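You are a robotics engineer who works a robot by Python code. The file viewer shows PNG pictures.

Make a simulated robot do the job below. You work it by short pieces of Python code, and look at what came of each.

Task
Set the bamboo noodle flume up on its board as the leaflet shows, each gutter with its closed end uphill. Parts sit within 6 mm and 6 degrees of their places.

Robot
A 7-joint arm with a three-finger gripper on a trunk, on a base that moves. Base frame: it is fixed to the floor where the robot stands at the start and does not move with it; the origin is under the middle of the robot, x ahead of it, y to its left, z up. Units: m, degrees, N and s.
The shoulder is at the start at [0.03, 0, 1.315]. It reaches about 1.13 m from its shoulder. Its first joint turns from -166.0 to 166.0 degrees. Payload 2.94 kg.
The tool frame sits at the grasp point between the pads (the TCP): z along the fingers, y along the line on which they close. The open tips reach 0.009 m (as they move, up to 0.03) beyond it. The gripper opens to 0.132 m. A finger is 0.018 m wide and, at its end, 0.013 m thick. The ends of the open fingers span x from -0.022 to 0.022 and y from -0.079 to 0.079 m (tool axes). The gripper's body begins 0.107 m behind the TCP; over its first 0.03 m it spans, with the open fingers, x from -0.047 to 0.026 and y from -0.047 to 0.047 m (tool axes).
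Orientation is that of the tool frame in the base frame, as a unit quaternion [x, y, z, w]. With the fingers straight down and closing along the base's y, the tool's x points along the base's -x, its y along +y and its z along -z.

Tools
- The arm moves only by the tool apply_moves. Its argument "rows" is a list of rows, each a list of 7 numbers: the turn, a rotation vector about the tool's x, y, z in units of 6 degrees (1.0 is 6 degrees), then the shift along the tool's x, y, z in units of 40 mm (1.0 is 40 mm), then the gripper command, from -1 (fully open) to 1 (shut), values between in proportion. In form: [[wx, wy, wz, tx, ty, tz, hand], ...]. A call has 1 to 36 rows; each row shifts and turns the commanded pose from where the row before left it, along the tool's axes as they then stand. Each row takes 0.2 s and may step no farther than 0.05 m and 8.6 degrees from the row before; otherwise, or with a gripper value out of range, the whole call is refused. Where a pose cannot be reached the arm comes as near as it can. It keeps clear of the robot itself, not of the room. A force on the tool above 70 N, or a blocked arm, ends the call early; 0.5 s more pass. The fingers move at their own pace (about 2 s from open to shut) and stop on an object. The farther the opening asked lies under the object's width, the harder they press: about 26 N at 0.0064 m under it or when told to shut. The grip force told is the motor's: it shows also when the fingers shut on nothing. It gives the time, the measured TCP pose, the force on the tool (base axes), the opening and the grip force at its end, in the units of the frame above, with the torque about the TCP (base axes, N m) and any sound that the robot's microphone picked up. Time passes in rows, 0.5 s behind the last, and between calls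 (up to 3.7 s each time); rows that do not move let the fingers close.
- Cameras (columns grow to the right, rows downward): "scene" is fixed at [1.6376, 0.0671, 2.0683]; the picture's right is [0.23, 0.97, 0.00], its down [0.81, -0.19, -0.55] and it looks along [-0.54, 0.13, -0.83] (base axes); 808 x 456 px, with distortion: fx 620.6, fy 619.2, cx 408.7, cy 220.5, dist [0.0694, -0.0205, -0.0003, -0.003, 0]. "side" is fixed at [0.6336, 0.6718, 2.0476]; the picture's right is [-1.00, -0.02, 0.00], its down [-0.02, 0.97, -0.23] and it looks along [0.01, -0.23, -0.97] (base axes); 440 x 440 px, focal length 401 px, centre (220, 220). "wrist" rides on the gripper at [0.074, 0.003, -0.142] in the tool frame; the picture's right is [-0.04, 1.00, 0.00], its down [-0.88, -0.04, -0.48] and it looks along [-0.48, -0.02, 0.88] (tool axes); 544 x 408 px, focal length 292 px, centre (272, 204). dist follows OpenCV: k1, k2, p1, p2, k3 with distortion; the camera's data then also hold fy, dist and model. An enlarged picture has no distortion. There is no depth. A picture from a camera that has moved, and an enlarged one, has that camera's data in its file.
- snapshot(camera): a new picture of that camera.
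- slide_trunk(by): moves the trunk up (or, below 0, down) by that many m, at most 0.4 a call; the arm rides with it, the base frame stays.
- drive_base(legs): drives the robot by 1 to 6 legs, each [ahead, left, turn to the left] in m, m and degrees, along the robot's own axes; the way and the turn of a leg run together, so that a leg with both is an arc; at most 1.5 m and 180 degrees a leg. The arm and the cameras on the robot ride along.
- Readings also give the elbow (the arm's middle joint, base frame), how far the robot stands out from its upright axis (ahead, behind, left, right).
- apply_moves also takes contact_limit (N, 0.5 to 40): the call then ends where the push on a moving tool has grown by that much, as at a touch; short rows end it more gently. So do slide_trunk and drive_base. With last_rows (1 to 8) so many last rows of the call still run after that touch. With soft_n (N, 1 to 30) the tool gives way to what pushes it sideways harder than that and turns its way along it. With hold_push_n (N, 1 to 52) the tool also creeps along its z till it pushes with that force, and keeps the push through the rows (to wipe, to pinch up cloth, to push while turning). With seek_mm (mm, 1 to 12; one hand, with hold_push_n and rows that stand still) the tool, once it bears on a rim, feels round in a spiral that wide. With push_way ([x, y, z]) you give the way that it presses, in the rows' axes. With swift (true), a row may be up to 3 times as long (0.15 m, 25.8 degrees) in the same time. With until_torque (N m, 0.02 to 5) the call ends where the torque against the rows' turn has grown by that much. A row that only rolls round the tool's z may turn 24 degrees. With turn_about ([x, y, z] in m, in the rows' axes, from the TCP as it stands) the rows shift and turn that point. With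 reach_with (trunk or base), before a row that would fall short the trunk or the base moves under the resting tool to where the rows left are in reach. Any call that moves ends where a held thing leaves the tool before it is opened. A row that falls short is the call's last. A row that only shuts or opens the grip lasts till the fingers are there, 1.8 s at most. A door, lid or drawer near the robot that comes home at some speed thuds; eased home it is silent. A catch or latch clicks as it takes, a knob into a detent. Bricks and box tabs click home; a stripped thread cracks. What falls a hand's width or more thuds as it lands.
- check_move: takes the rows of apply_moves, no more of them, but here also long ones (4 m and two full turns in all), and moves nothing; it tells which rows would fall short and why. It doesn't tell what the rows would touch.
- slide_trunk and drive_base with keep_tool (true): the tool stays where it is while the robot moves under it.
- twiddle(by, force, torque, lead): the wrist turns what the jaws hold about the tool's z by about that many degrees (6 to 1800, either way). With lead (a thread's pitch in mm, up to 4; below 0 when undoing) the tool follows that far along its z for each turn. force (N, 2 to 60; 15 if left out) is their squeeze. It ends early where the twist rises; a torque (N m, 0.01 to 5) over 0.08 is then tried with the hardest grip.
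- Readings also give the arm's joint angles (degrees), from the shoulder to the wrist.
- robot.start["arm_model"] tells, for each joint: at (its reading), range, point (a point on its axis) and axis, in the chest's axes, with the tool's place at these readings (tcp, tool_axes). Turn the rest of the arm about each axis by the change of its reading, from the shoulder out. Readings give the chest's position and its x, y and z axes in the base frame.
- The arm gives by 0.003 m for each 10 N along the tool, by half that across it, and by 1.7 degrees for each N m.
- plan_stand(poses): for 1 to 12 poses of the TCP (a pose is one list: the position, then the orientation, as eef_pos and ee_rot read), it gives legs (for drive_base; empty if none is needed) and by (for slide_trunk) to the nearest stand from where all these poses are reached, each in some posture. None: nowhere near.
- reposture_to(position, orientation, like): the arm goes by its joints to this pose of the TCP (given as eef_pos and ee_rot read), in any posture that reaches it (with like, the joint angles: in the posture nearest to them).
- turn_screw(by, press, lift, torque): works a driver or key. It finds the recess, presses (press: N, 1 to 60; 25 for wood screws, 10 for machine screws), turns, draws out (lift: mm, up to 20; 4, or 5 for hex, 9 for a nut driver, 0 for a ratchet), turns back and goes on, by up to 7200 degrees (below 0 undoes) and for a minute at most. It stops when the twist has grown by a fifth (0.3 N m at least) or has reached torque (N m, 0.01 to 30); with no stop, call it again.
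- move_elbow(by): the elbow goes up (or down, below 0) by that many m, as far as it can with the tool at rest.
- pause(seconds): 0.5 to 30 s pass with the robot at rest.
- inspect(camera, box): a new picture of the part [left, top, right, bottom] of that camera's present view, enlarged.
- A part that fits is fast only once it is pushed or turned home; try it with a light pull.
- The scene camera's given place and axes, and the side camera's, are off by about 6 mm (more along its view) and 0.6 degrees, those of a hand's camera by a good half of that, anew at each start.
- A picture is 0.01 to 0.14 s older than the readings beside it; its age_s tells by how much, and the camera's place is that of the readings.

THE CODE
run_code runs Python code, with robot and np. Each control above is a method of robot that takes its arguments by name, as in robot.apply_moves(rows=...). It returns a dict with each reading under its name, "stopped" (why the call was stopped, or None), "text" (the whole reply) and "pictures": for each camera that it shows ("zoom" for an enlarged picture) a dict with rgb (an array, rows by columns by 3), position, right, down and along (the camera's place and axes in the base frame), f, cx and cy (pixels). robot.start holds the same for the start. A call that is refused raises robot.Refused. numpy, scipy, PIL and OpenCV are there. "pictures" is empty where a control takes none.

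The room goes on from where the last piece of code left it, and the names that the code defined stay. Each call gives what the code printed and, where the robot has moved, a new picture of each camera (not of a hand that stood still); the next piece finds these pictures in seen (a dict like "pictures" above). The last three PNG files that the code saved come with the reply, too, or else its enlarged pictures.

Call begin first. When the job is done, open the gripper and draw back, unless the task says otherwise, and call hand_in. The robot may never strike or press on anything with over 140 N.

Request:
begin()

```text
The code runs in /workdir/runs/start0.
t: 0.0
eef_pos: [0.5051, -0.1862, 1.0984]
ee_rot: [0.0, 1.0, 0.001, -0.001]
contact_force: [0.2, -0.1, 0.6]
torque: [0.02, 0.01, -0.02]
grip_width: 0.1321
grasp_force: 0.0
joint angles: [21.5, 10.2, 32.1, 100.3, 0.1, 37.2, -21.5]
elbow: [0.237, -0.0792, 1.6754]
trunk travel left (down, up): [-0.379, 0.161]
robot x, y, heading: [0.004, -0.0013, -0.1]
stands out: [0.569, 0.27, 0.273, 0.274]
chest position: [0.0057, -0.0005, 1.3149]
chest axes: [[1.0, 0.0, -0.0041], [0.0, 1.0, 0.0004], [0.0041, -0.0004, 1.0]]
at 0 s; pictures: scene, wrist, side
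```

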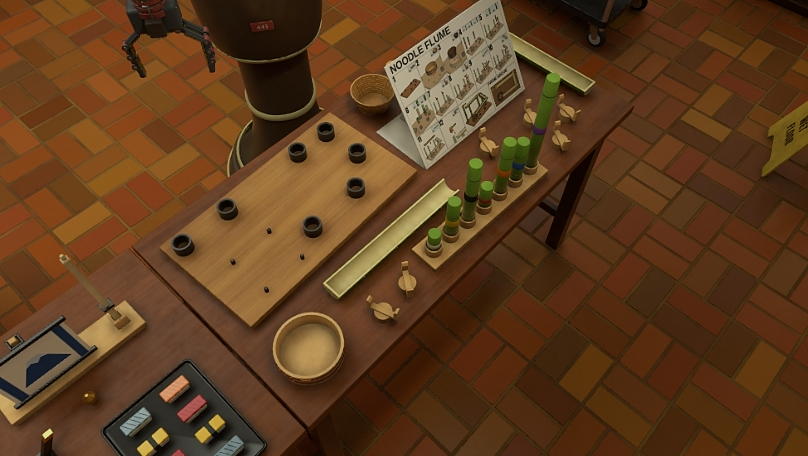

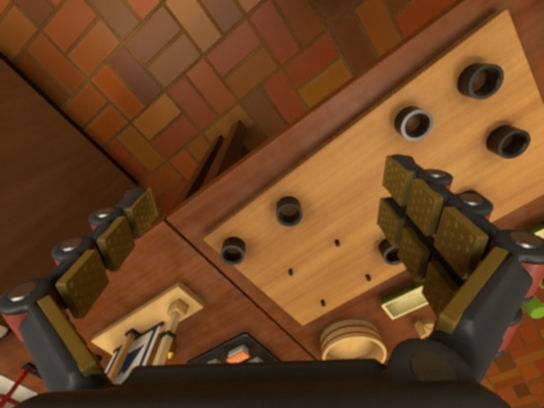

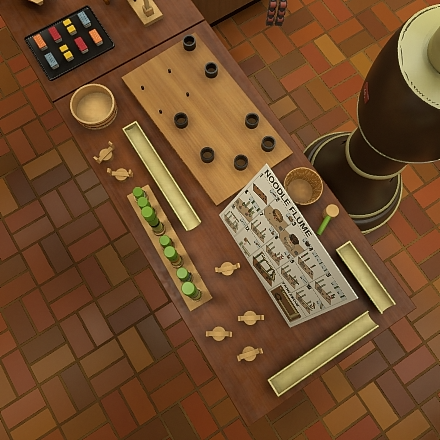

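```python
print(robot.start.keys())
print(robot.start['arm_model'])
r=robot.inspect(camera='scene', box=[375,0,535,175])
print(r['text'])
r=robot.inspect(camera='side', box=[210,155,370,335])
print(r['text'])
```

```text
dict_keys(['stopped', 'text', 't', 'eef_pos', 'ee_rot', 'contact_force', 'torque', 'grip_width', 'grasp_force', 'joint angles', 'elbow', 'trunk travel left (down, up)', 'robot x, y, heading', 'stands out', 'chest position', 'chest axes', 'pictures', 'arm_model'])
{'at': [21.47, 10.23, 32.09, 100.32, 0.09, 37.2, -21.54], 'range': [[-164.0, 164.0], [-84.0, 118.0], [-26.0, 95.0], [2.0, 147.0], [-164.0, 164.0], [-115.0, 115.0], [-172.0, 172.0]], 'point': [[0.0254, 0.0005, -0.1768], [0.0246, 0.0006, 0.0012], [0.0607, -0.0139, 0.2214], [0.2288, -0.0802, 0.3594], [0.3345, -0.1216, 0.2801], [0.494, -0.1841, 0.0577], [0.4944, -0.1841, -0.0123]], 'axis': [[0.0041, -0.0004, -1.0], [0.366, 0.9306, 0.0011], [0.366, 0.9306, 0.0011], [0.366, 0.9306, 0.0011], [0.568, -0.2224, -0.7924], [0.3672, 0.9302, 0.0021], [0.007, -0.0006, -1.0]], 'slides': [False, False, False, False, False, False, False], 'tcp': [0.4958, -0.1842, -0.2103], 'tool_axes': [[-1.0, 0.0, -0.007], [0.0, 1.0, -0.0006], [0.007, -0.0006, -1.0]]}
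2.62 times; it has an f, cx and cy of its own
2.44 times; it has an f, cx and cy of its own
at 0 s; pictures: 002_zoom.png, 003_zoom.png
```

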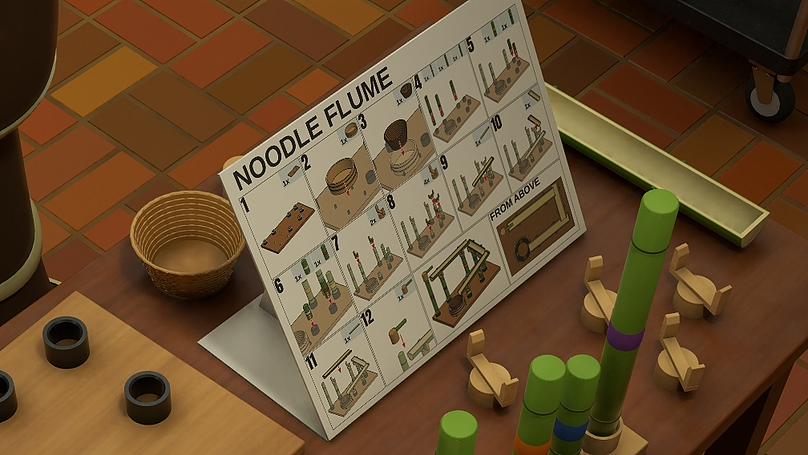

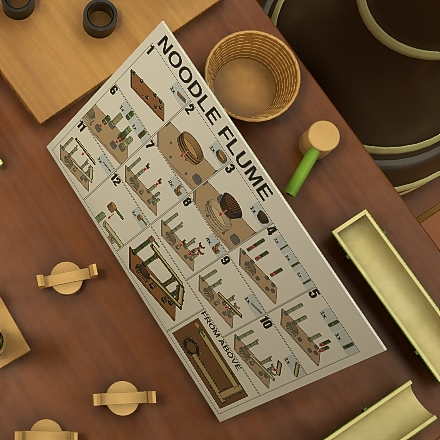

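```python
import cv2, os
from PIL import Image
def save(name, arr): Image.fromarray(arr).save(name)
Z={}
for cam,boxes in {'scene':[[380,20,514,96],[385,60,519,136],[400,100,534,176],[400,-0,534,76]]}.items():
    for i,b in enumerate(boxes):
        r=robot.inspect(camera=cam, box=b)
        Z[(cam,i)]=r['pictures']['zoom']
        print(r['text'], Z[(cam,i)]['rgb'].shape)
print({k:v for k,v in Z[('scene',0)].items() if k!='rgb'})
print(os.getcwd(), os.listdir('.'))
```

```text
6.05 times; it has an f, cx and cy of its own (455, 808, 3)
6.02 times; it has an f, cx and cy of its own (455, 808, 3)
6.00 times; it has an f, cx and cy of its own (455, 808, 3)
6.06 times; it has an f, cx and cy of its own (455, 808, 3)
{'position': array([1.6376, 0.0671, 2.0683]), 'right': array([0.2265, 0.974 , 0.    ]), 'down': array([ 0.811 , -0.1886, -0.5538]), 'along': array([-0.5394,  0.1254, -0.8327]), 'f': 3753.7, 'cx': 172.5, 'cy': 1206.9, 'age_s': 0.023}
/workdir/runs/start0 ['now.json', '.link', '.new', '.mark', '.shown', 'printed.txt', 'pics']
at 0 s; pictures: 005_zoom.png, 006_zoom.png, 007_zoom.png
```

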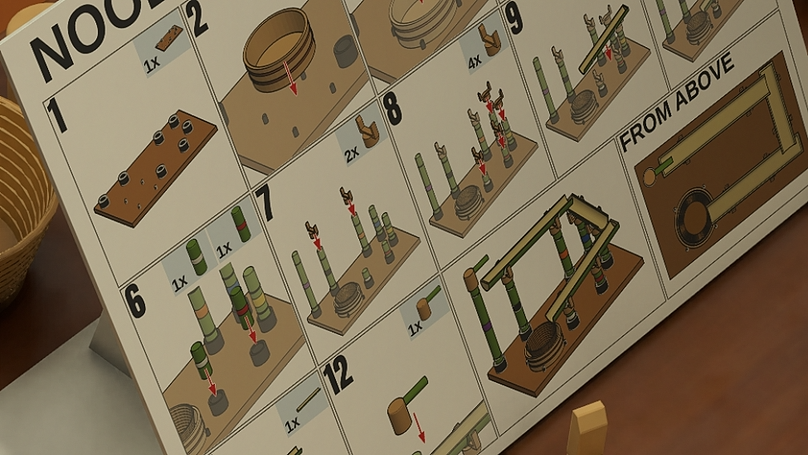

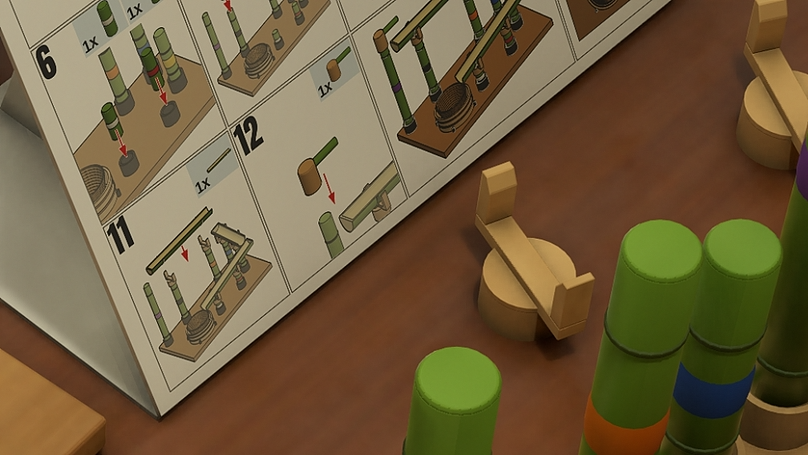

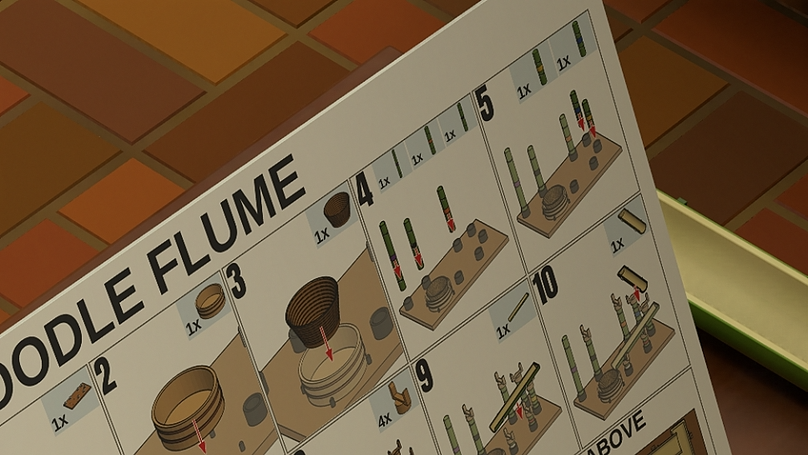

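```python
from scipy.spatial.transform import Rotation as Rot
def Kof(p): return p['f'], p.get('fy',p['f']), p['cx'], p['cy']
def ray(p,u,v):
    fx,fy,cx,cy=Kof(p)
    if 'dist' in p and p['dist'] is not None:
        K=np.array([[fx,0,cx],[0,fy,cy],[0,0,1.]])
        x,y=cv2.undistortPoints(np.array([[[u,v]]],float),K,np.array(p['dist'],float))[0,0]
    else: x,y=(u-cx)/fx,(v-cy)/fy
    d=np.array(p['along'])+x*np.array(p['right'])+y*np.array(p['down'])
    return np.array(p['position']), d/np.linalg.norm(d)
def proj(p,X):
    X=np.atleast_2d(np.array(X,float))-np.array(p['position'])
    fx,fy,cx,cy=Kof(p)
    c=np.stack([X@np.array(p['right']),X@np.array(p['down']),X@np.array(p['along'])],-1)
    if 'dist' in p and p['dist'] is not None:
        K=np.array([[fx,0,cx],[0,fy,cy],[0,0,1.]])
        return cv2.projectPoints(c,np.zeros(3),np.zeros(3),K,np.array(p['dist'],float))[0][:,0]
    return np.stack([cx+fx*c[:,0]/c[:,2],cy+fy*c[:,1]/c[:,2]],-1)
def atz(p,u,v,z):
    o,d=ray(p,u,v); return o+d*(z-o[2])/d[2]
def tri(obs):
    A=np.zeros((3,3));b=np.zeros(3);rs=[]
    for p,u,v in obs:
        o,d=ray(p,u,v);M=np.eye(3)-np.outer(d,d);A+=M;b+=M@o;rs.append((o,M))
    X=np.linalg.solve(A,b)
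    return X,[round(float(np.linalg.norm(M@(X-o)))*1000,1) for o,M in rs]
np.set_printoptions(precision=4,suppress=True,linewidth=160)
S0=robot.start['pictures']
for k in S0: print(k,{a:b for a,b in S0[k].items() if a!='rgb'})
za=robot.inspect(camera='scene', box=[375,0,535,175])['pictures']['zoom']
zb=robot.inspect(camera='side', box=[210,155,370,335])['pictures']['zoom']
TL=tri([(za,220,174),(zb,163,21)]);BL=tri([(za,329,440),(zb,47,148)]);BR=tri([(za,586,231),(zb,220,421)])
print(TL,BL,BR)
print(proj(zb,TL[0]+BR[0]-BL[0]))
```

```text
scene {'position': array([1.6376, 0.0671, 2.0683]), 'right': array([0.2265, 0.974 , 0.    ]), 'down': array([ 0.811 , -0.1886, -0.5538]), 'along': array([-0.5394,  0.1254, -0.8327]), 'f': 620.6, 'cx': 408.7, 'cy': 220.5, 'fy': 619.2, 'dist': array([ 0.0694, -0.0205, -0.0003, -0.003 ,  0.    ]), 'model': 'radial', 'age_s': 0.023}
wrist {'position': array([ 0.4319, -0.1829,  1.2416]), 'right': array([0.0454, 0.999 , 0.0008]), 'down': array([ 0.8789, -0.0403,  0.4753]), 'along': array([ 0.4749, -0.0208, -0.8798]), 'f': 292.3, 'cx': 272.0, 'cy': 204.0, 'age_s': 0.022}
side {'position': array([0.6336, 0.6718, 2.0476]), 'right': array([-0.9997, -0.0239,  0.    ]), 'down': array([-0.0232,  0.9729, -0.2298]), 'along': array([ 0.0055, -0.2298, -0.9732]), 'f': 401.1, 'cx': 220.0, 'cy': 220.0, 'age_s': 0.033}
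(array([0.5162, 0.2691, 1.0233]), [0.6, 0.6]) (array([0.6423, 0.35  , 0.7602]), [3.0, 3.0]) (array([0.4145, 0.7032, 0.7575]), [1.3, 1.3])
[[385.4074 349.2165]]
at 0 s; pictures: 008_zoom.png, 009_zoom.png
```

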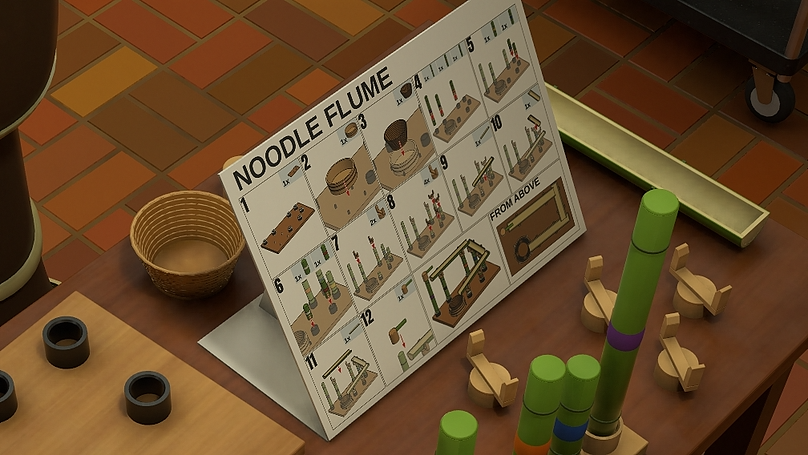

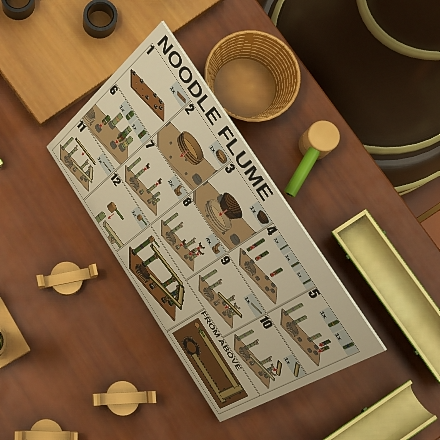

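```python
tl,bl,br=TL[0],BL[0],BR[0]
W,H=2100,1500
uu,vv=np.meshgrid(np.linspace(0,1,W),np.linspace(0,1,H))
P=tl+uu[...,None]*(br-bl)+vv[...,None]*(bl-tl)
out=np.zeros((H,W,3),np.uint8)
boxes=[[380,20,514,96],[385,60,519,136],[400,100,534,176],[400,0,534,76],[400,40,534,116]]
for b in boxes:
    z=robot.inspect(camera='scene', box=b)['pictures']['zoom']
    q=proj(z,P.reshape(-1,3)).reshape(H,W,2).astype(np.float32)
    im=cv2.remap(z['rgb'],q[...,0],q[...,1],cv2.INTER_CUBIC)
    m=(q[...,0]>3)&(q[...,0]<804)&(q[...,1]>3)&(q[...,1]<451)
    out[m]=im[m]
leaf=np.clip(out.astype(float)*np.array([1.45,1.55,1.9]),0,255).astype(np.uint8)
save('l1.png',leaf[150:1080,0:1300]);save('l2.png',leaf[150:1080,800:]);save('l3.png',leaf[1000:,:])
```

```text
at 0 s; pictures: l1.png, l2.png
```

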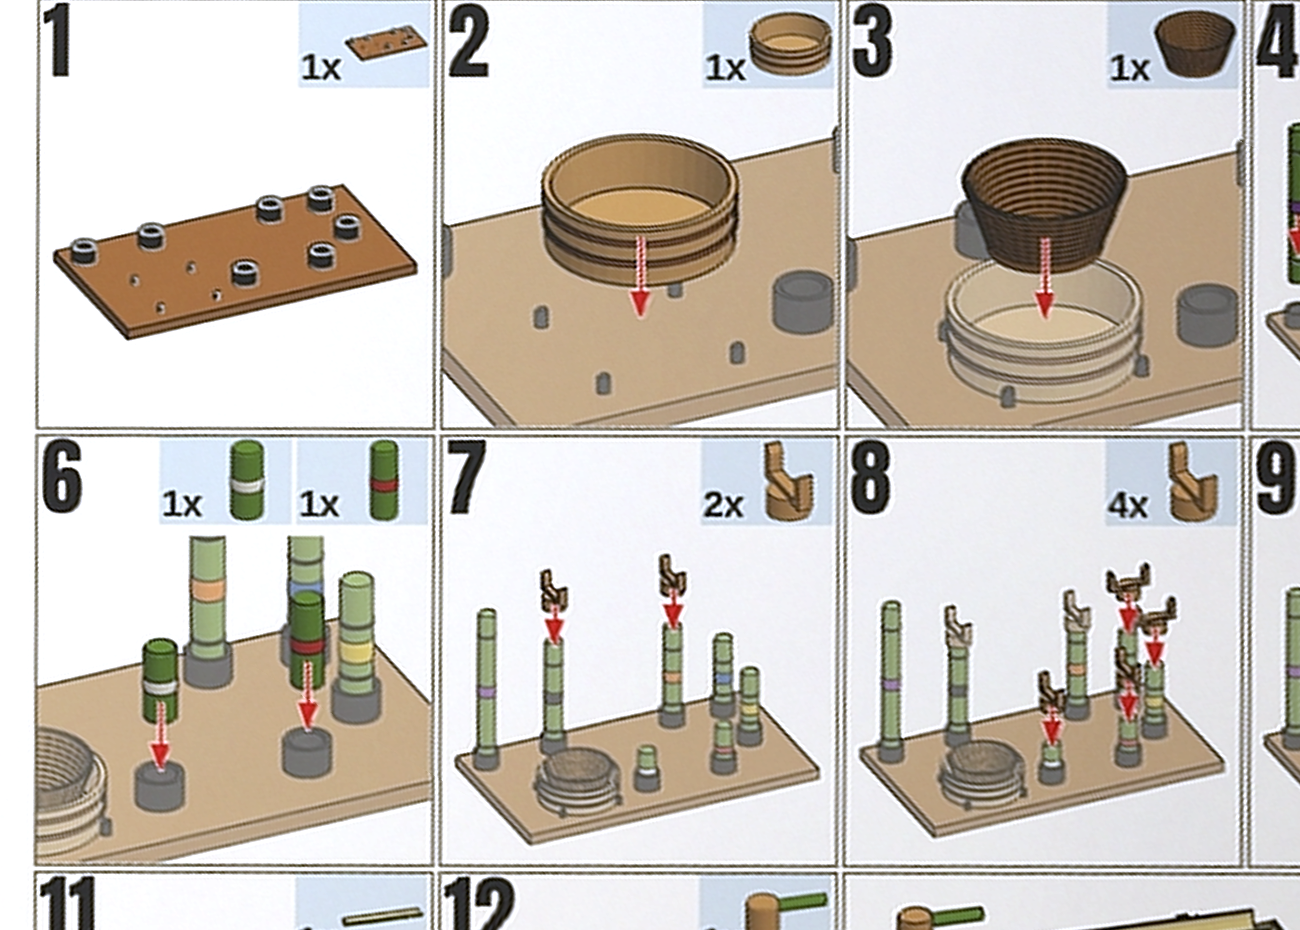

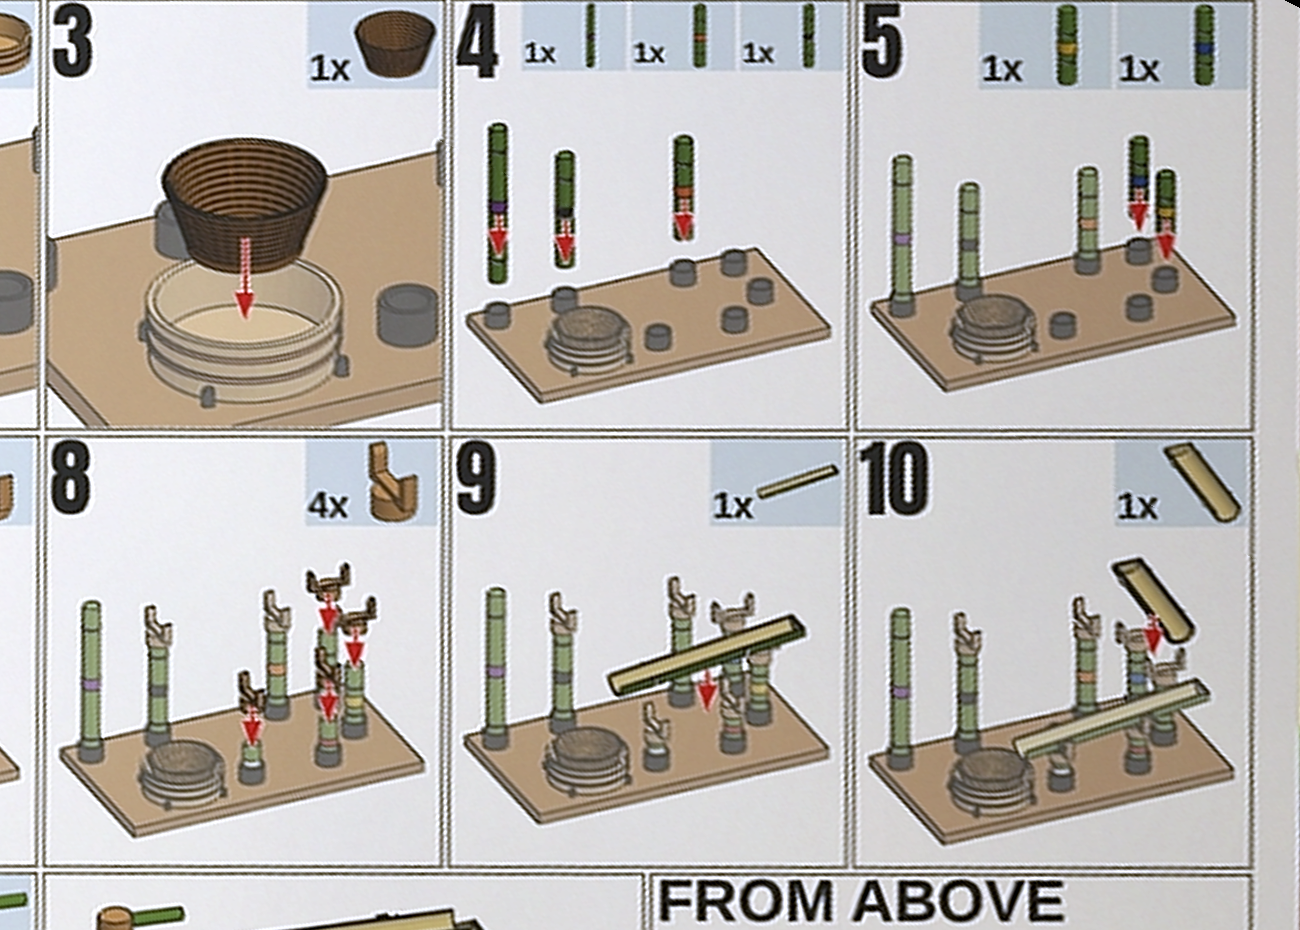

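```python
save('l3.png',leaf[1000:,0:1100]);save('l4.png',cv2.resize(leaf[1000:,820:],None,fx=1.2,fy=1.2,interpolation=cv2.INTER_CUBIC))
```

```text
at 0 s; pictures: l3.png, l4.png
```

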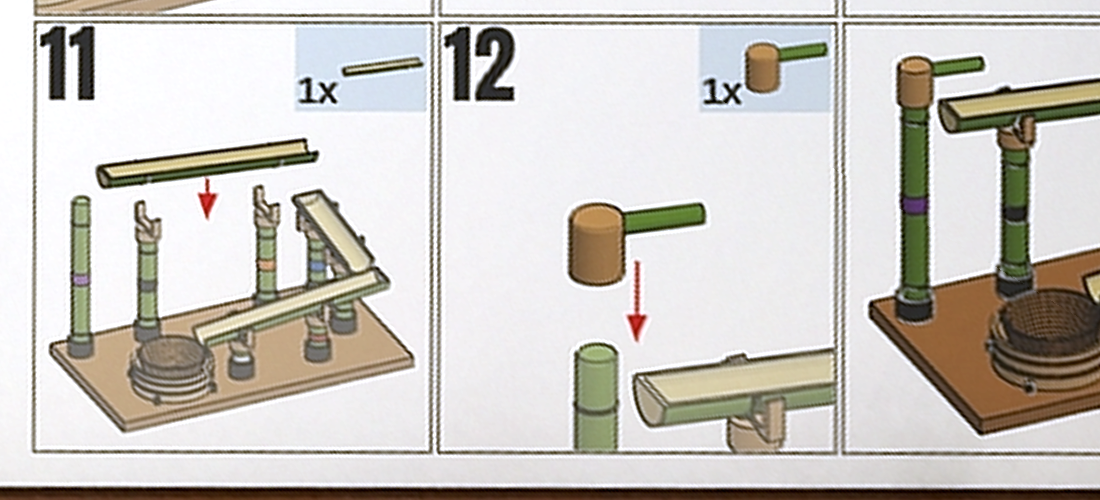

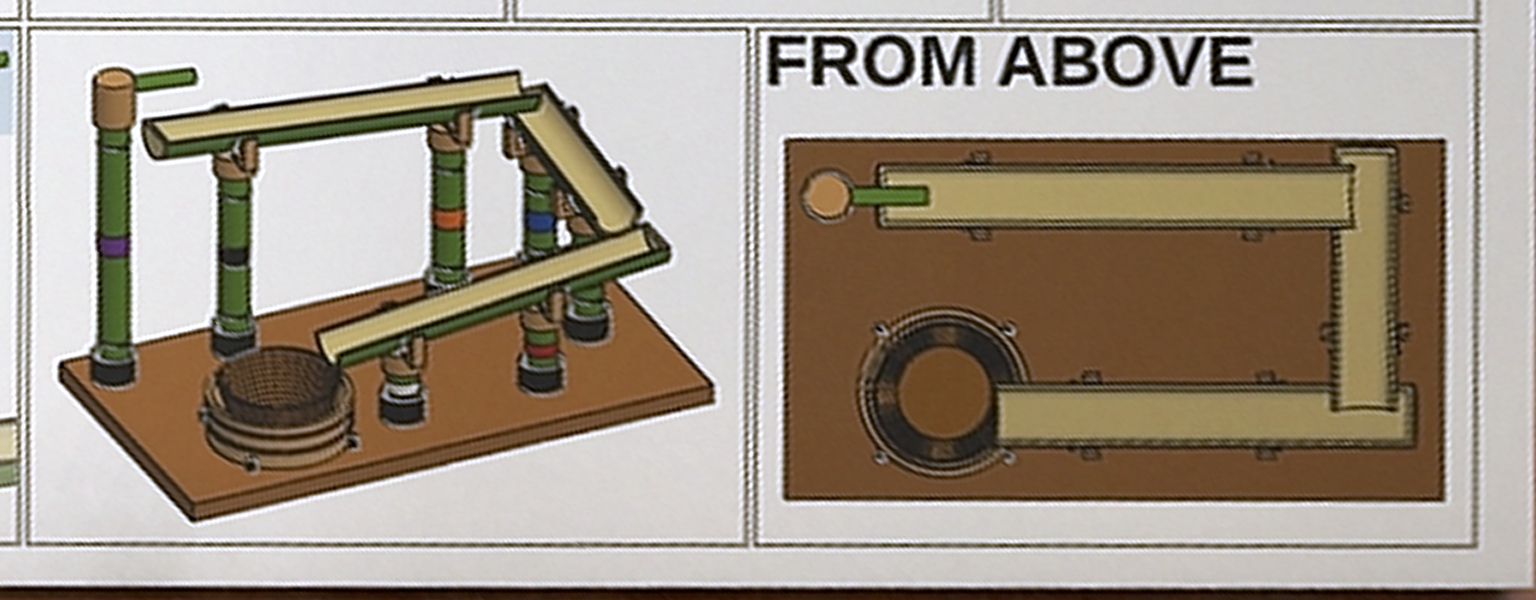

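```python
def zoom(cam,box):
    return robot.inspect(camera=cam, box=[int(v) for v in box])['pictures']['zoom']
def bright(a,g=1.4): return np.clip(a.astype(float)*g,0,255).astype(np.uint8)
z1=zoom('scene',[400,60,620,280]); z2=zoom('scene',[260,170,500,390]); z3=zoom('scene',[150,100,430,330])
```

```text
at 0 s; pictures: 015_zoom.png, 016_zoom.png, 017_zoom.png
```

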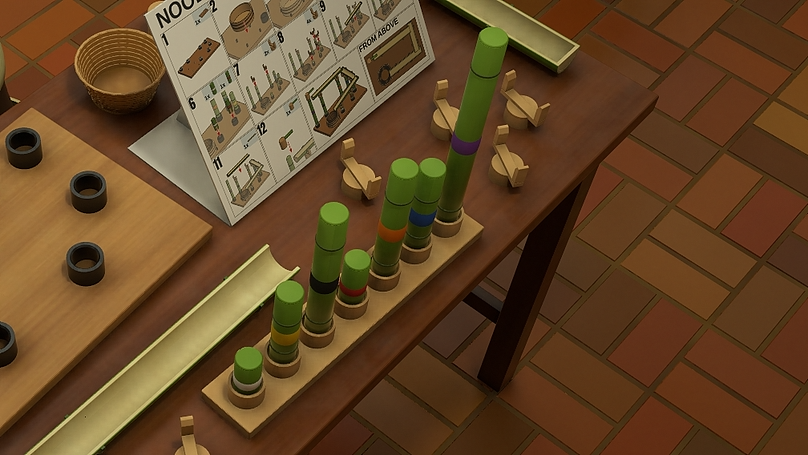

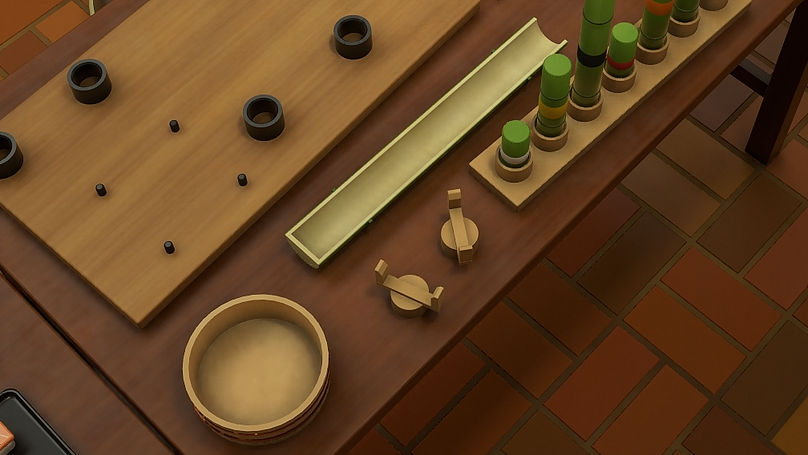

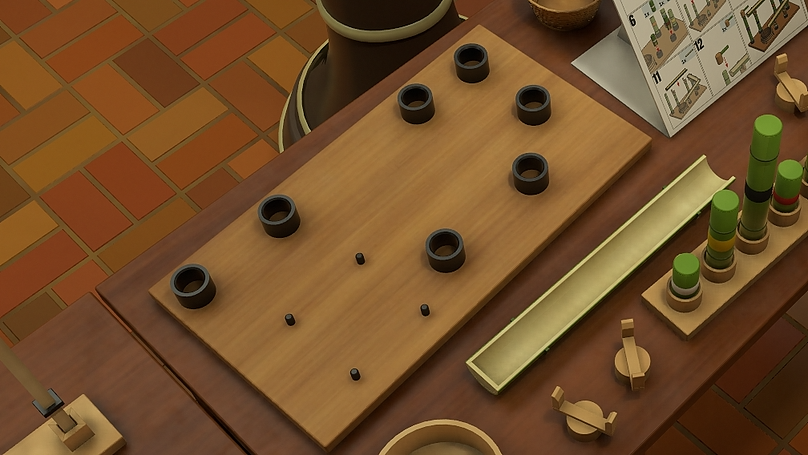

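```python
s1=zoom('side',[60,70,220,230]); s2=zoom('side',[110,170,290,380]); s3=zoom('side',[250,160,410,400])
```

```text
at 0 s; pictures: 018_zoom.png, 019_zoom.png, 020_zoom.png
```

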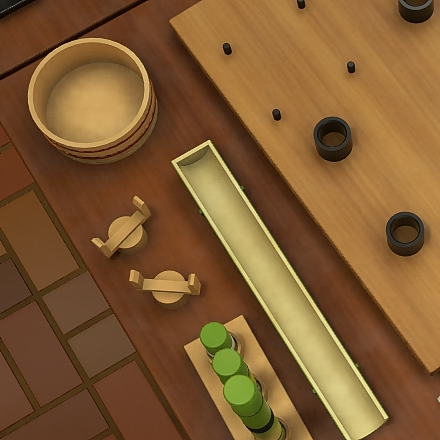

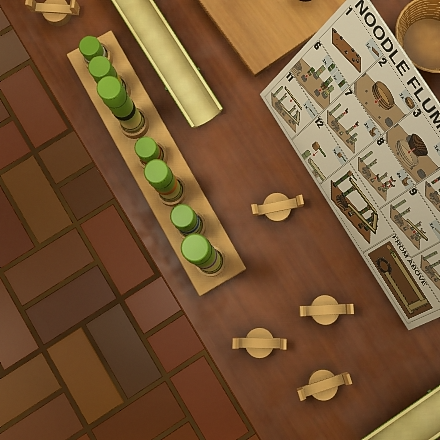

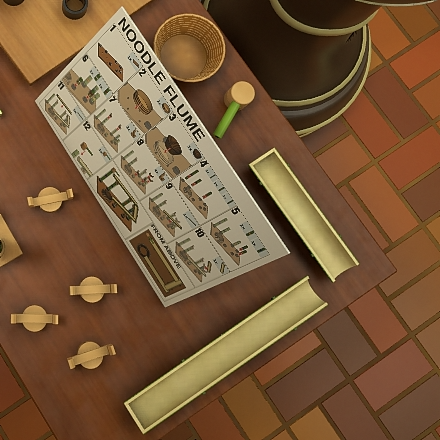

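```python
s4=zoom('side',[110,15,310,215])
SC=S0['scene'];SD=S0['side']
def T2(name,a,b):
    X,e=tri([a,b]); print(name,X,e); return X
print('board corners')
c1=T2('c front-left',(z3,328,450),(s1,170,21))
c2=T2('c front-right',(z3,651,138),(s2,255,72))
c3=T2('c back-right',(z3,480,25),(SD,292,151))
c4=T2('c back-left',(z3,150,292),(SD,192,29))
for n,a,b in [('white',(z3,445,245),(s1,332,132)),('red',(z3,531,168),(s1,405,228))]:
    T2(n,a,b)
for n,a,b in [('p',(z3,354,371),(s1,227,45)),('p',(z3,425,307),(s1,276,112)),('p',(z3,360,256),(s1,351,64))]:
    T2(n,a,b)
for n,a,b in [('Pwhite',(z1,248,358),(s2,90,47)),('Pyellow',(z1,289,292),(s2,99,67)),('Pblack',(z1,334,213),(s2,109,88)),('Pred',(z1,357,259),(s2,146,147)),('Porange',(z1,404,168),(s2,156,171)),('Pblue',(z1,432,168),(s2,183,216)),('Ppurple',(z1,493,37),(s2,196,249))]:
    T2(n,a,b)
T2('tub',(z2,256,363),(s1,88,93))
T2('basket',(z1,120,57),(s3,188,42))
T2('table corner',(z1,657,96),(SD,254,422))
```

```text
board corners
c front-left [ 1.0022 -0.1419  0.7747] [1.0, 1.0]
c front-right [0.6522 0.3189 0.7799] [1.2, 1.2]
c back-right [0.4036 0.1287 0.7856] [0.5, 0.5]
c back-left [ 0.7583 -0.3289  0.7982] [0.5, 0.5]
white [0.7808 0.0285 0.8109] [1.3, 1.3]
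red [0.6876 0.1521 0.8098] [1.0, 1.0]
p [ 0.9207 -0.0987  0.7947] [2.8, 2.8]
p [ 0.8533 -0.0071  0.7943] [2.6, 2.6]
p [ 0.7627 -0.0756  0.7943] [2.4, 2.4]
Pwhite [0.8972 0.3034 0.848 ] [3.1, 3.1]
Pyellow [0.8672 0.3543 0.919 ] [2.5, 2.5]
Pblack [0.8353 0.4064 1.0035] [1.7, 1.7]
Pred [0.8033 0.4569 0.8656] [1.9, 1.9]
Porange [0.7725 0.5084 0.9785] [1.7, 1.7]
Pblue [0.7401 0.5602 0.9286] [1.6, 1.6]
Ppurple [0.7083 0.6132 1.0925] [1.2, 1.2]
tub [ 1.0865 -0.0223  0.8045] [3.1, 3.1]
basket [0.38   0.2561 0.83  ] [0.4, 0.4]
table corner [0.5278 0.99   0.7341] [7.7, 7.7]
at 0 s; pictures: 021_zoom.png
```

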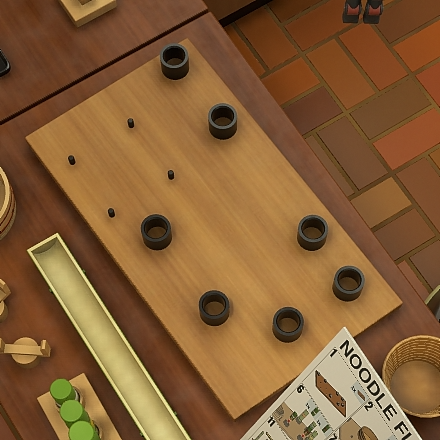

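```python
ST={'r':robot.start,'g':-1.0}
def upd(r):
    if 'eef_pos' in r: ST['r']=r
    return r
def cur():
    r=ST['r']; return np.array(r['eef_pos'],float), Rot.from_quat(r['ee_rot'])
def Rdown(yaw,pitch=0,roll=0):
    # yaw 0: tool x along -x base (camera on the -x side, looking towards +x). pitch about tool y, roll about tool x
    R=Rot.from_euler('z',yaw,degrees=True)*Rot.from_matrix(np.array([[-1,0,0],[0,1,0],[0,0,-1.]]))
    return R*Rot.from_euler('y',pitch,degrees=True)*Rot.from_euler('x',roll,degrees=True)
def gcmd(w): return float(np.clip(1-2*w/0.132,-1,1))
def mkrows(p0,R0,p1,R1,g,step=0.03,astep=6.0,ease=False):
    rv=(R0.inv()*R1).as_rotvec(); ang=np.degrees(np.linalg.norm(rv)); d=np.linalg.norm(p1-p0)
    n=max(1,int(np.ceil(max(d/step,ang/astep)-1e-9)))
    s=np.linspace(0,1,n+1)
    if ease and n>=2:
        w=np.array([0.35,0.7]+[1]*(n-1)+[0.7,0.35]); s=np.r_[0,np.cumsum(w)/w.sum()]
    rows=[]
    for a,b in zip(s[:-1],s[1:]):
        Ra=R0*Rot.from_rotvec(rv*a)
        t=Ra.inv().apply((p1-p0)*(b-a))/0.04
        rows.append([float(x) for x in np.degrees(rv*(b-a))/6]+[float(x) for x in t]+[float(g)])
    return rows
def short(r):
    p,R=np.array(r['eef_pos']),Rot.from_quat(r['ee_rot'])
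    M=R.as_matrix()
    print('t',r['t'],'p',p,'yaw %.1f'%np.degrees(np.arctan2(-M[0,1],M[1,1])),'z',M[:,2].round(3),'F',r['contact_force'],'T',r['torque'],'w',r['grip_width'],'gf',r['grasp_force'],'STOP:'+str(r['stopped']) if r['stopped'] else '')
    known=('t:','eef_pos','ee_rot','contact_force','torque','grip_width','grasp_force','joint angles','elbow','trunk travel','robot x','stands out','chest')
    for l in r['text'].split('\n'):
        if l.strip() and not l.startswith(known): print('   |',l)
def run(rows,quiet=False,**kw):
    for i in range(0,len(rows),36):
        r=upd(robot.apply_moves(rows=rows[i:i+36],**kw))
        if r['stopped']: break
    if not quiet or r['stopped']: short(r)
    return r
def goto(p,R=None,g=None,step=0.03,astep=6.0,ease=True,quiet=False,**kw):
    p0,R0=cur()
    if R is None: R=R0
    if g is None: g=ST['g']
    ST['g']=g
    return run(mkrows(p0,R0,np.array(p,float),R,g,step,astep,ease),quiet,**kw)
def check(p,R):
    p0,R0=cur()
    rows=mkrows(p0,R0,np.array(p,float),R,ST['g'],0.06,10)
    return robot.check_move(rows=rows)['text']
def snap(cam='wrist'):
    r=robot.snapshot(camera=cam); return r['pictures'][cam]
print(check([0.6,0.0,1.08],Rdown(32)))
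r=goto([0.6,0.0,1.08],Rdown(32))
print(r['text']); print(r['pictures'].keys())
```

```text
every row is in reach
t 3.1 p [0.599  0.002  1.0811] yaw 32.0 z [-0.001 -0.004 -1.   ] F [0.8, -0.2, 0.2] T [0.0, -0.02, 0.05] w 0.1321 gf 0.1 
   | joints allow a turn about the tool's z of: [200.0, -140.0]
t: 3.1
eef_pos: [0.599, 0.002, 1.0811]
ee_rot: [-0.276, 0.961, -0.002, -0.001]
contact_force: [0.8, -0.2, 0.2]
torque: [0.0, -0.02, 0.05]
grip_width: 0.1321
grasp_force: 0.1
joint angles: [-0.2, 18.3, 30.5, 91.3, -0.4, 39.5, -31.5]
elbow: [0.295, 0.003, 1.6432]
joints allow a turn about the tool's z of: [200.0, -140.0]
trunk travel left (down, up): [-0.379, 0.161]
robot x, y, heading: [0.004, -0.0013, -0.1]
stands out: [0.652, 0.27, 0.276, 0.27]
chest position: [0.0067, 0.0023, 1.3148]
chest axes: [[1.0, 0.0, -0.005], [0.0, 1.0, -0.001], [0.005, 0.001, 1.0]]
dict_keys([])
at 3 s; pictures: scene, wrist, side
```

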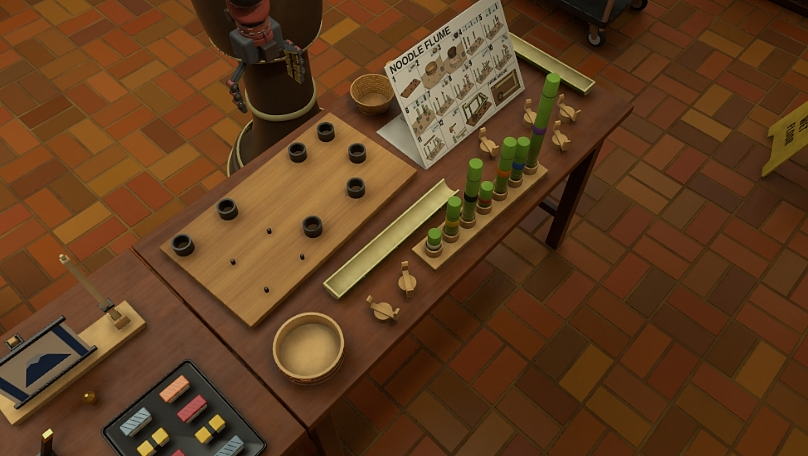

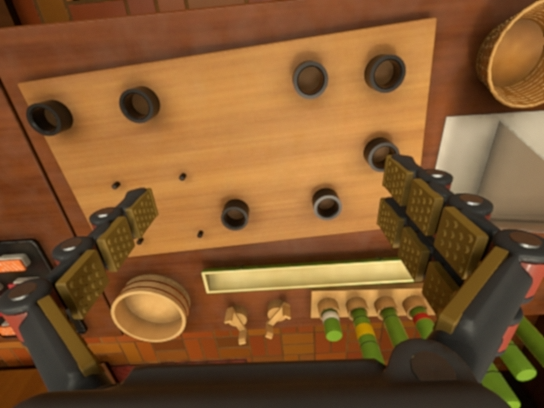

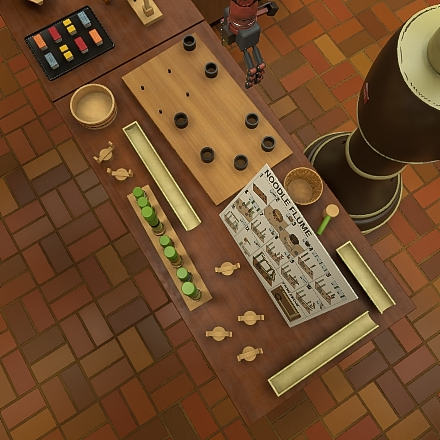

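```python
import time
def hires(cam='wrist',k=3,box=None):
    base=snap(cam); Hh,Ww=base['rgb'].shape[:2]
    if box is None: box=[0,0,Ww,Hh]
    tw,th=Ww/k,Hh/k
    nx=int(np.ceil((box[2]-box[0])/(tw-4)-0.1)); ny=int(np.ceil((box[3]-box[1])/(th-4)-0.1))
    nx=max(nx,1);ny=max(ny,1)
    OW,OH=int((box[2]-box[0])*k),int((box[3]-box[1])*k)
    p={a:base[a] for a in ('position','right','down','along')}
    p['f']=base['f']*k;p['cx']=(base['cx']-box[0])*k;p['cy']=(base['cy']-box[1])*k
    out=np.zeros((OH,OW,3),np.uint8)
    for x0 in np.linspace(box[0],max(box[0],box[2]-tw),nx):
        for y0 in np.linspace(box[1],max(box[1],box[3]-th),ny):
            x0=min(x0,Ww-tw);y0=min(y0,Hh-th)
            z=robot.inspect(camera=cam,box=[float(x0),float(y0),float(x0+tw),float(y0+th)])['pictures']['zoom']
            s=p['f']/z['f']
            M=np.array([[s,0,p['cx']-s*z['cx']+0.5*(s-1)],[0,s,p['cy']-s*z['cy']+0.5*(s-1)]])
            im=cv2.warpAffine(z['rgb'],M,(OW,OH),flags=cv2.INTER_LINEAR,borderMode=cv2.BORDER_REPLICATE)
            m=cv2.warpAffine(np.ones(z['rgb'].shape[:2],np.uint8),M,(OW,OH),flags=cv2.INTER_NEAREST)>0
            out[m]=im[m]
    p['rgb']=out; p['tcp']=cur()
    return p
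t0=time.time()
h1=hires('wrist',3); print(time.time()-t0)
save('a.png',h1['rgb'])
print({a:b for a,b in h1.items() if a!='rgb'})
p,R=cur(); print(R.inv().apply(h1['position']-p),R.inv().apply(h1['right']),R.inv().apply(h1['down']),R.inv().apply(h1['along']))
```

```text
6.278190851211548
{'position': array([ 0.5345, -0.0355,  1.2228]), 'right': array([-0.4931,  0.87  , -0.0052]), 'down': array([0.7654, 0.4365, 0.4728]), 'along': array([ 0.4136,  0.2292, -0.8812]), 'f': 876.9000000000001, 'cx': 816.0, 'cy': 612.0, 'tcp': (array([0.599 , 0.002 , 1.0811]), Rotation.from_matrix(array([[-0.8476, -0.5306, -0.0008],
                            [-0.5306,  0.8476, -0.0044],
                            [ 0.003 , -0.0033, -1.    ]])))}
[ 0.075   0.002  -0.1415] [-0.0437  0.9991  0.0018] [-0.8789 -0.0377 -0.4753] [-0.4749 -0.0223  0.8798]
at 3 s; pictures: a.png
```

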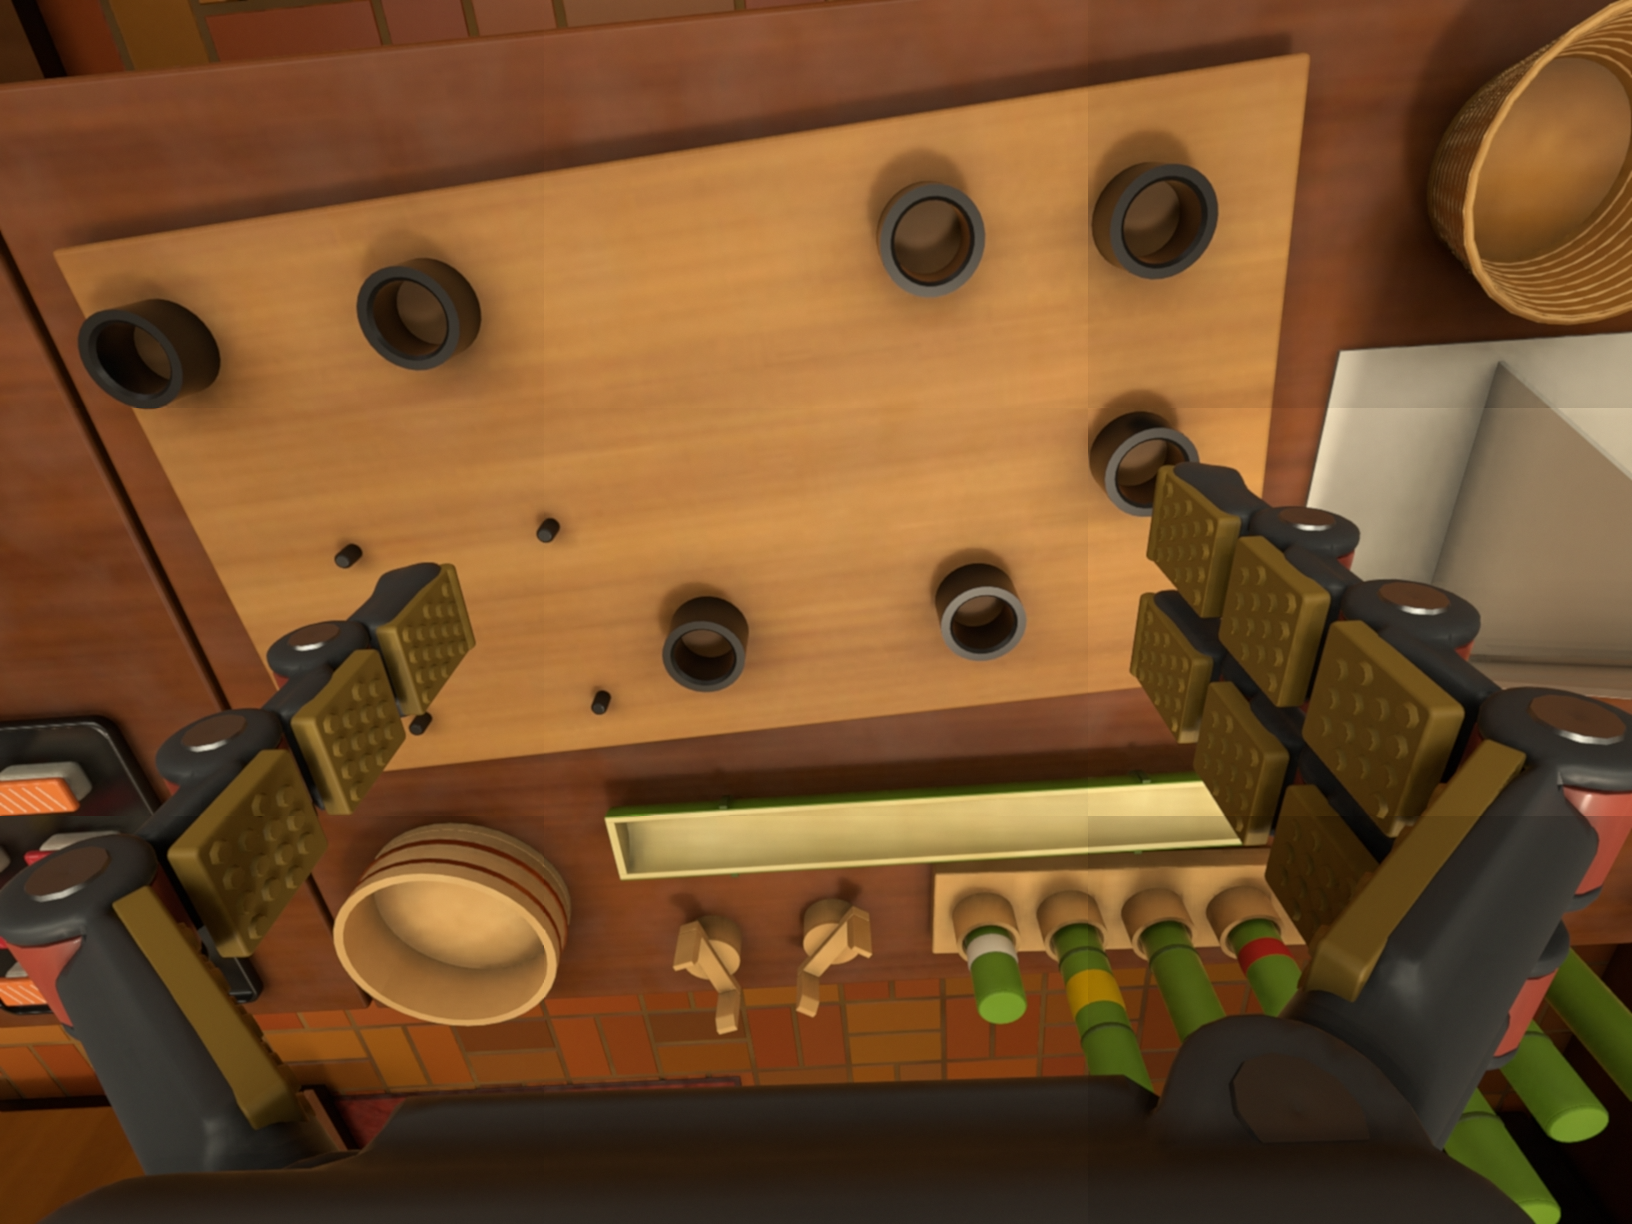

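```python
CAL=[h1]
poses=[([0.72,-0.13,0.98],Rdown(32)),([0.68,-0.12,1.0],Rdown(-50)),([0.56,0.06,1.0],Rdown(-50,0)),([0.62,0.05,0.98],Rdown(32,10)),([0.66,0.02,1.02],Rdown(110)),([0.72,-0.12,1.0],Rdown(125,15)),([0.66,-0.08,1.10],Rdown(32,25))]
for p,R in poses:
    print(check(p,R))
print(Rdown(32,25).as_matrix())
```

```text
every row is in reach
every row is in reach
every row is in reach
every row is in reach
every row is in reach
every row is in reach
every row is in reach
[[-0.7686 -0.5299 -0.3584]
 [-0.4803  0.848  -0.224 ]
 [ 0.4226  0.     -0.9063]]
at 3 s; pictures: scene, wrist, side
```

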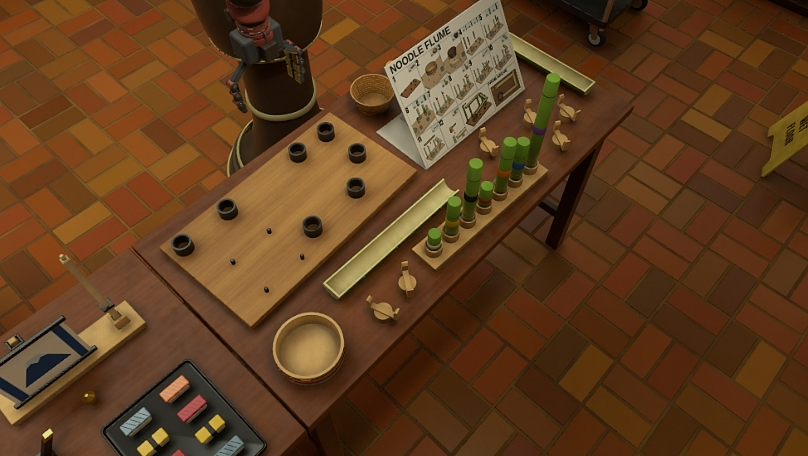

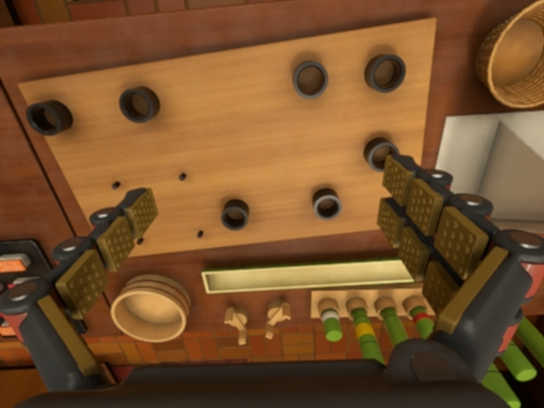

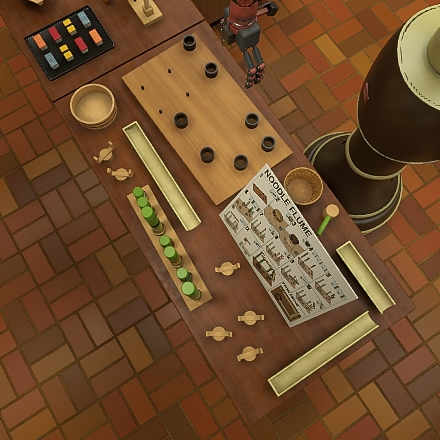

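```python
LOG=[]
for p,R in poses:
    r=goto(p,R)
    h=hires('wrist',2); CAL.append(h)
    pp,RR=cur(); LOG.append((np.array(p),R,pp,RR,h))
    print('   cam in tool',RR.inv().apply(h['position']-pp),RR.inv().apply(h['along']),' cam in cmd',R.inv().apply(h['position']-p),R.inv().apply(h['along']))
mont=np.vstack([np.hstack([cv2.resize(c['rgb'],(408,306),interpolation=cv2.INTER_AREA) for c in CAL[i:i+4]]) for i in (0,4)])
save('a.png',mont)
```

```text
t 5.7 p [ 0.7183 -0.1335  0.9814] yaw 32.0 z [-0.001 -0.002 -1.   ] F [-0.7, -0.1, -0.3] T [-0.01, -0.05, 0.02] w 0.1321 gf 0.1 
   | joints allow a turn about the tool's z of: [210.0, -130.0]
   cam in tool [ 0.0727  0.002  -0.1412] [-0.4755 -0.0231  0.8795]  cam in cmd [ 0.0756  0.0001 -0.1428] [-0.4734 -0.0239  0.8806]
t 10.2 p [ 0.6821 -0.1172  0.999 ] yaw -50.2 z [ 0.003  0.001 -1.   ] F [0.8, 0.0, -0.6] T [-0.01, 0.02, -0.02] w 0.1321 gf 0.0 
   | joints allow a turn about the tool's z of: [130.0, -210.0]
   cam in tool [ 0.0742  0.0023 -0.142 ] [-0.4761 -0.0205  0.8792]  cam in cmd [ 0.0751  0.0056 -0.1409] [-0.4768 -0.0195  0.8788]
t 13.5 p [0.5586 0.0601 0.9999] yaw -50.2 z [ 0.002 -0.001 -1.   ] F [-0.3, 0.7, 0.8] T [-0.01, 0.04, -0.01] w 0.1321 gf 0.0 
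   | joints allow a turn about the tool's z of: [110.0, -220.0]
   cam in tool [ 0.071   0.002  -0.1421] [-0.4765 -0.017   0.8791]  cam in cmd [ 0.0722  0.0011 -0.1419] [-0.478  -0.0176  0.8782]
t 17.4 p [0.6202 0.0502 0.9798] yaw 32.2 z [-0.147 -0.088 -0.985] F [-0.3, -0.3, 0.2] T [0.01, 0.02, 0.02] w 0.1321 gf 0.1 
   | joints allow a turn about the tool's z of: [190.0, -150.0]
   cam in tool [ 0.0749  0.0002 -0.1421] [-0.475  -0.0192  0.8797]  cam in cmd [ 0.0749 -0.0004 -0.1417] [-0.4773 -0.0148  0.8786]
t 21.1 p [0.6602 0.0195 1.0199] yaw 110.0 z [-0.004  0.001 -1.   ] F [0.3, -0.4, 0.0] T [0.04, -0.01, 0.02] w 0.1321 gf 0.0 
   | joints allow a turn about the tool's z of: [280.0, -60.0]
   cam in tool [ 0.0749  0.0022 -0.1416] [-0.4745 -0.0196  0.88  ]  cam in cmd [ 0.0757  0.0016 -0.1413] [-0.4764 -0.0158  0.8791]
t 23.8 p [ 0.7196 -0.1212  0.9988] yaw 125.2 z [ 0.15  -0.212 -0.966] F [0.5, 0.0, -0.6] T [0.01, 0.0, 0.05] w 0.1321 gf 0.0 
   | joints allow a turn about the tool's z of: [290.0, -60.0]
   cam in tool [ 0.0741  0.0022 -0.1421] [-0.4763 -0.02    0.879 ]  cam in cmd [ 0.0745  0.0031 -0.1407] [-0.4761 -0.0193  0.8791]
t 28.7 p [ 0.6606 -0.0796  1.1019] yaw 32.0 z [-0.356 -0.226 -0.907] F [-0.6, -0.1, -0.1] T [0.02, 0.04, 0.02] w 0.1321 gf 0.2 
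   | joints allow a turn about the tool's z of: [200.0, -140.0]
   cam in tool [ 0.0732  0.0027 -0.1415] [-0.4755 -0.0192  0.8795]  cam in cmd [ 0.0736  0.0032 -0.1435] [-0.4768 -0.0224  0.8787]
at 29 s; pictures: scene, wrist, side, a.png
```

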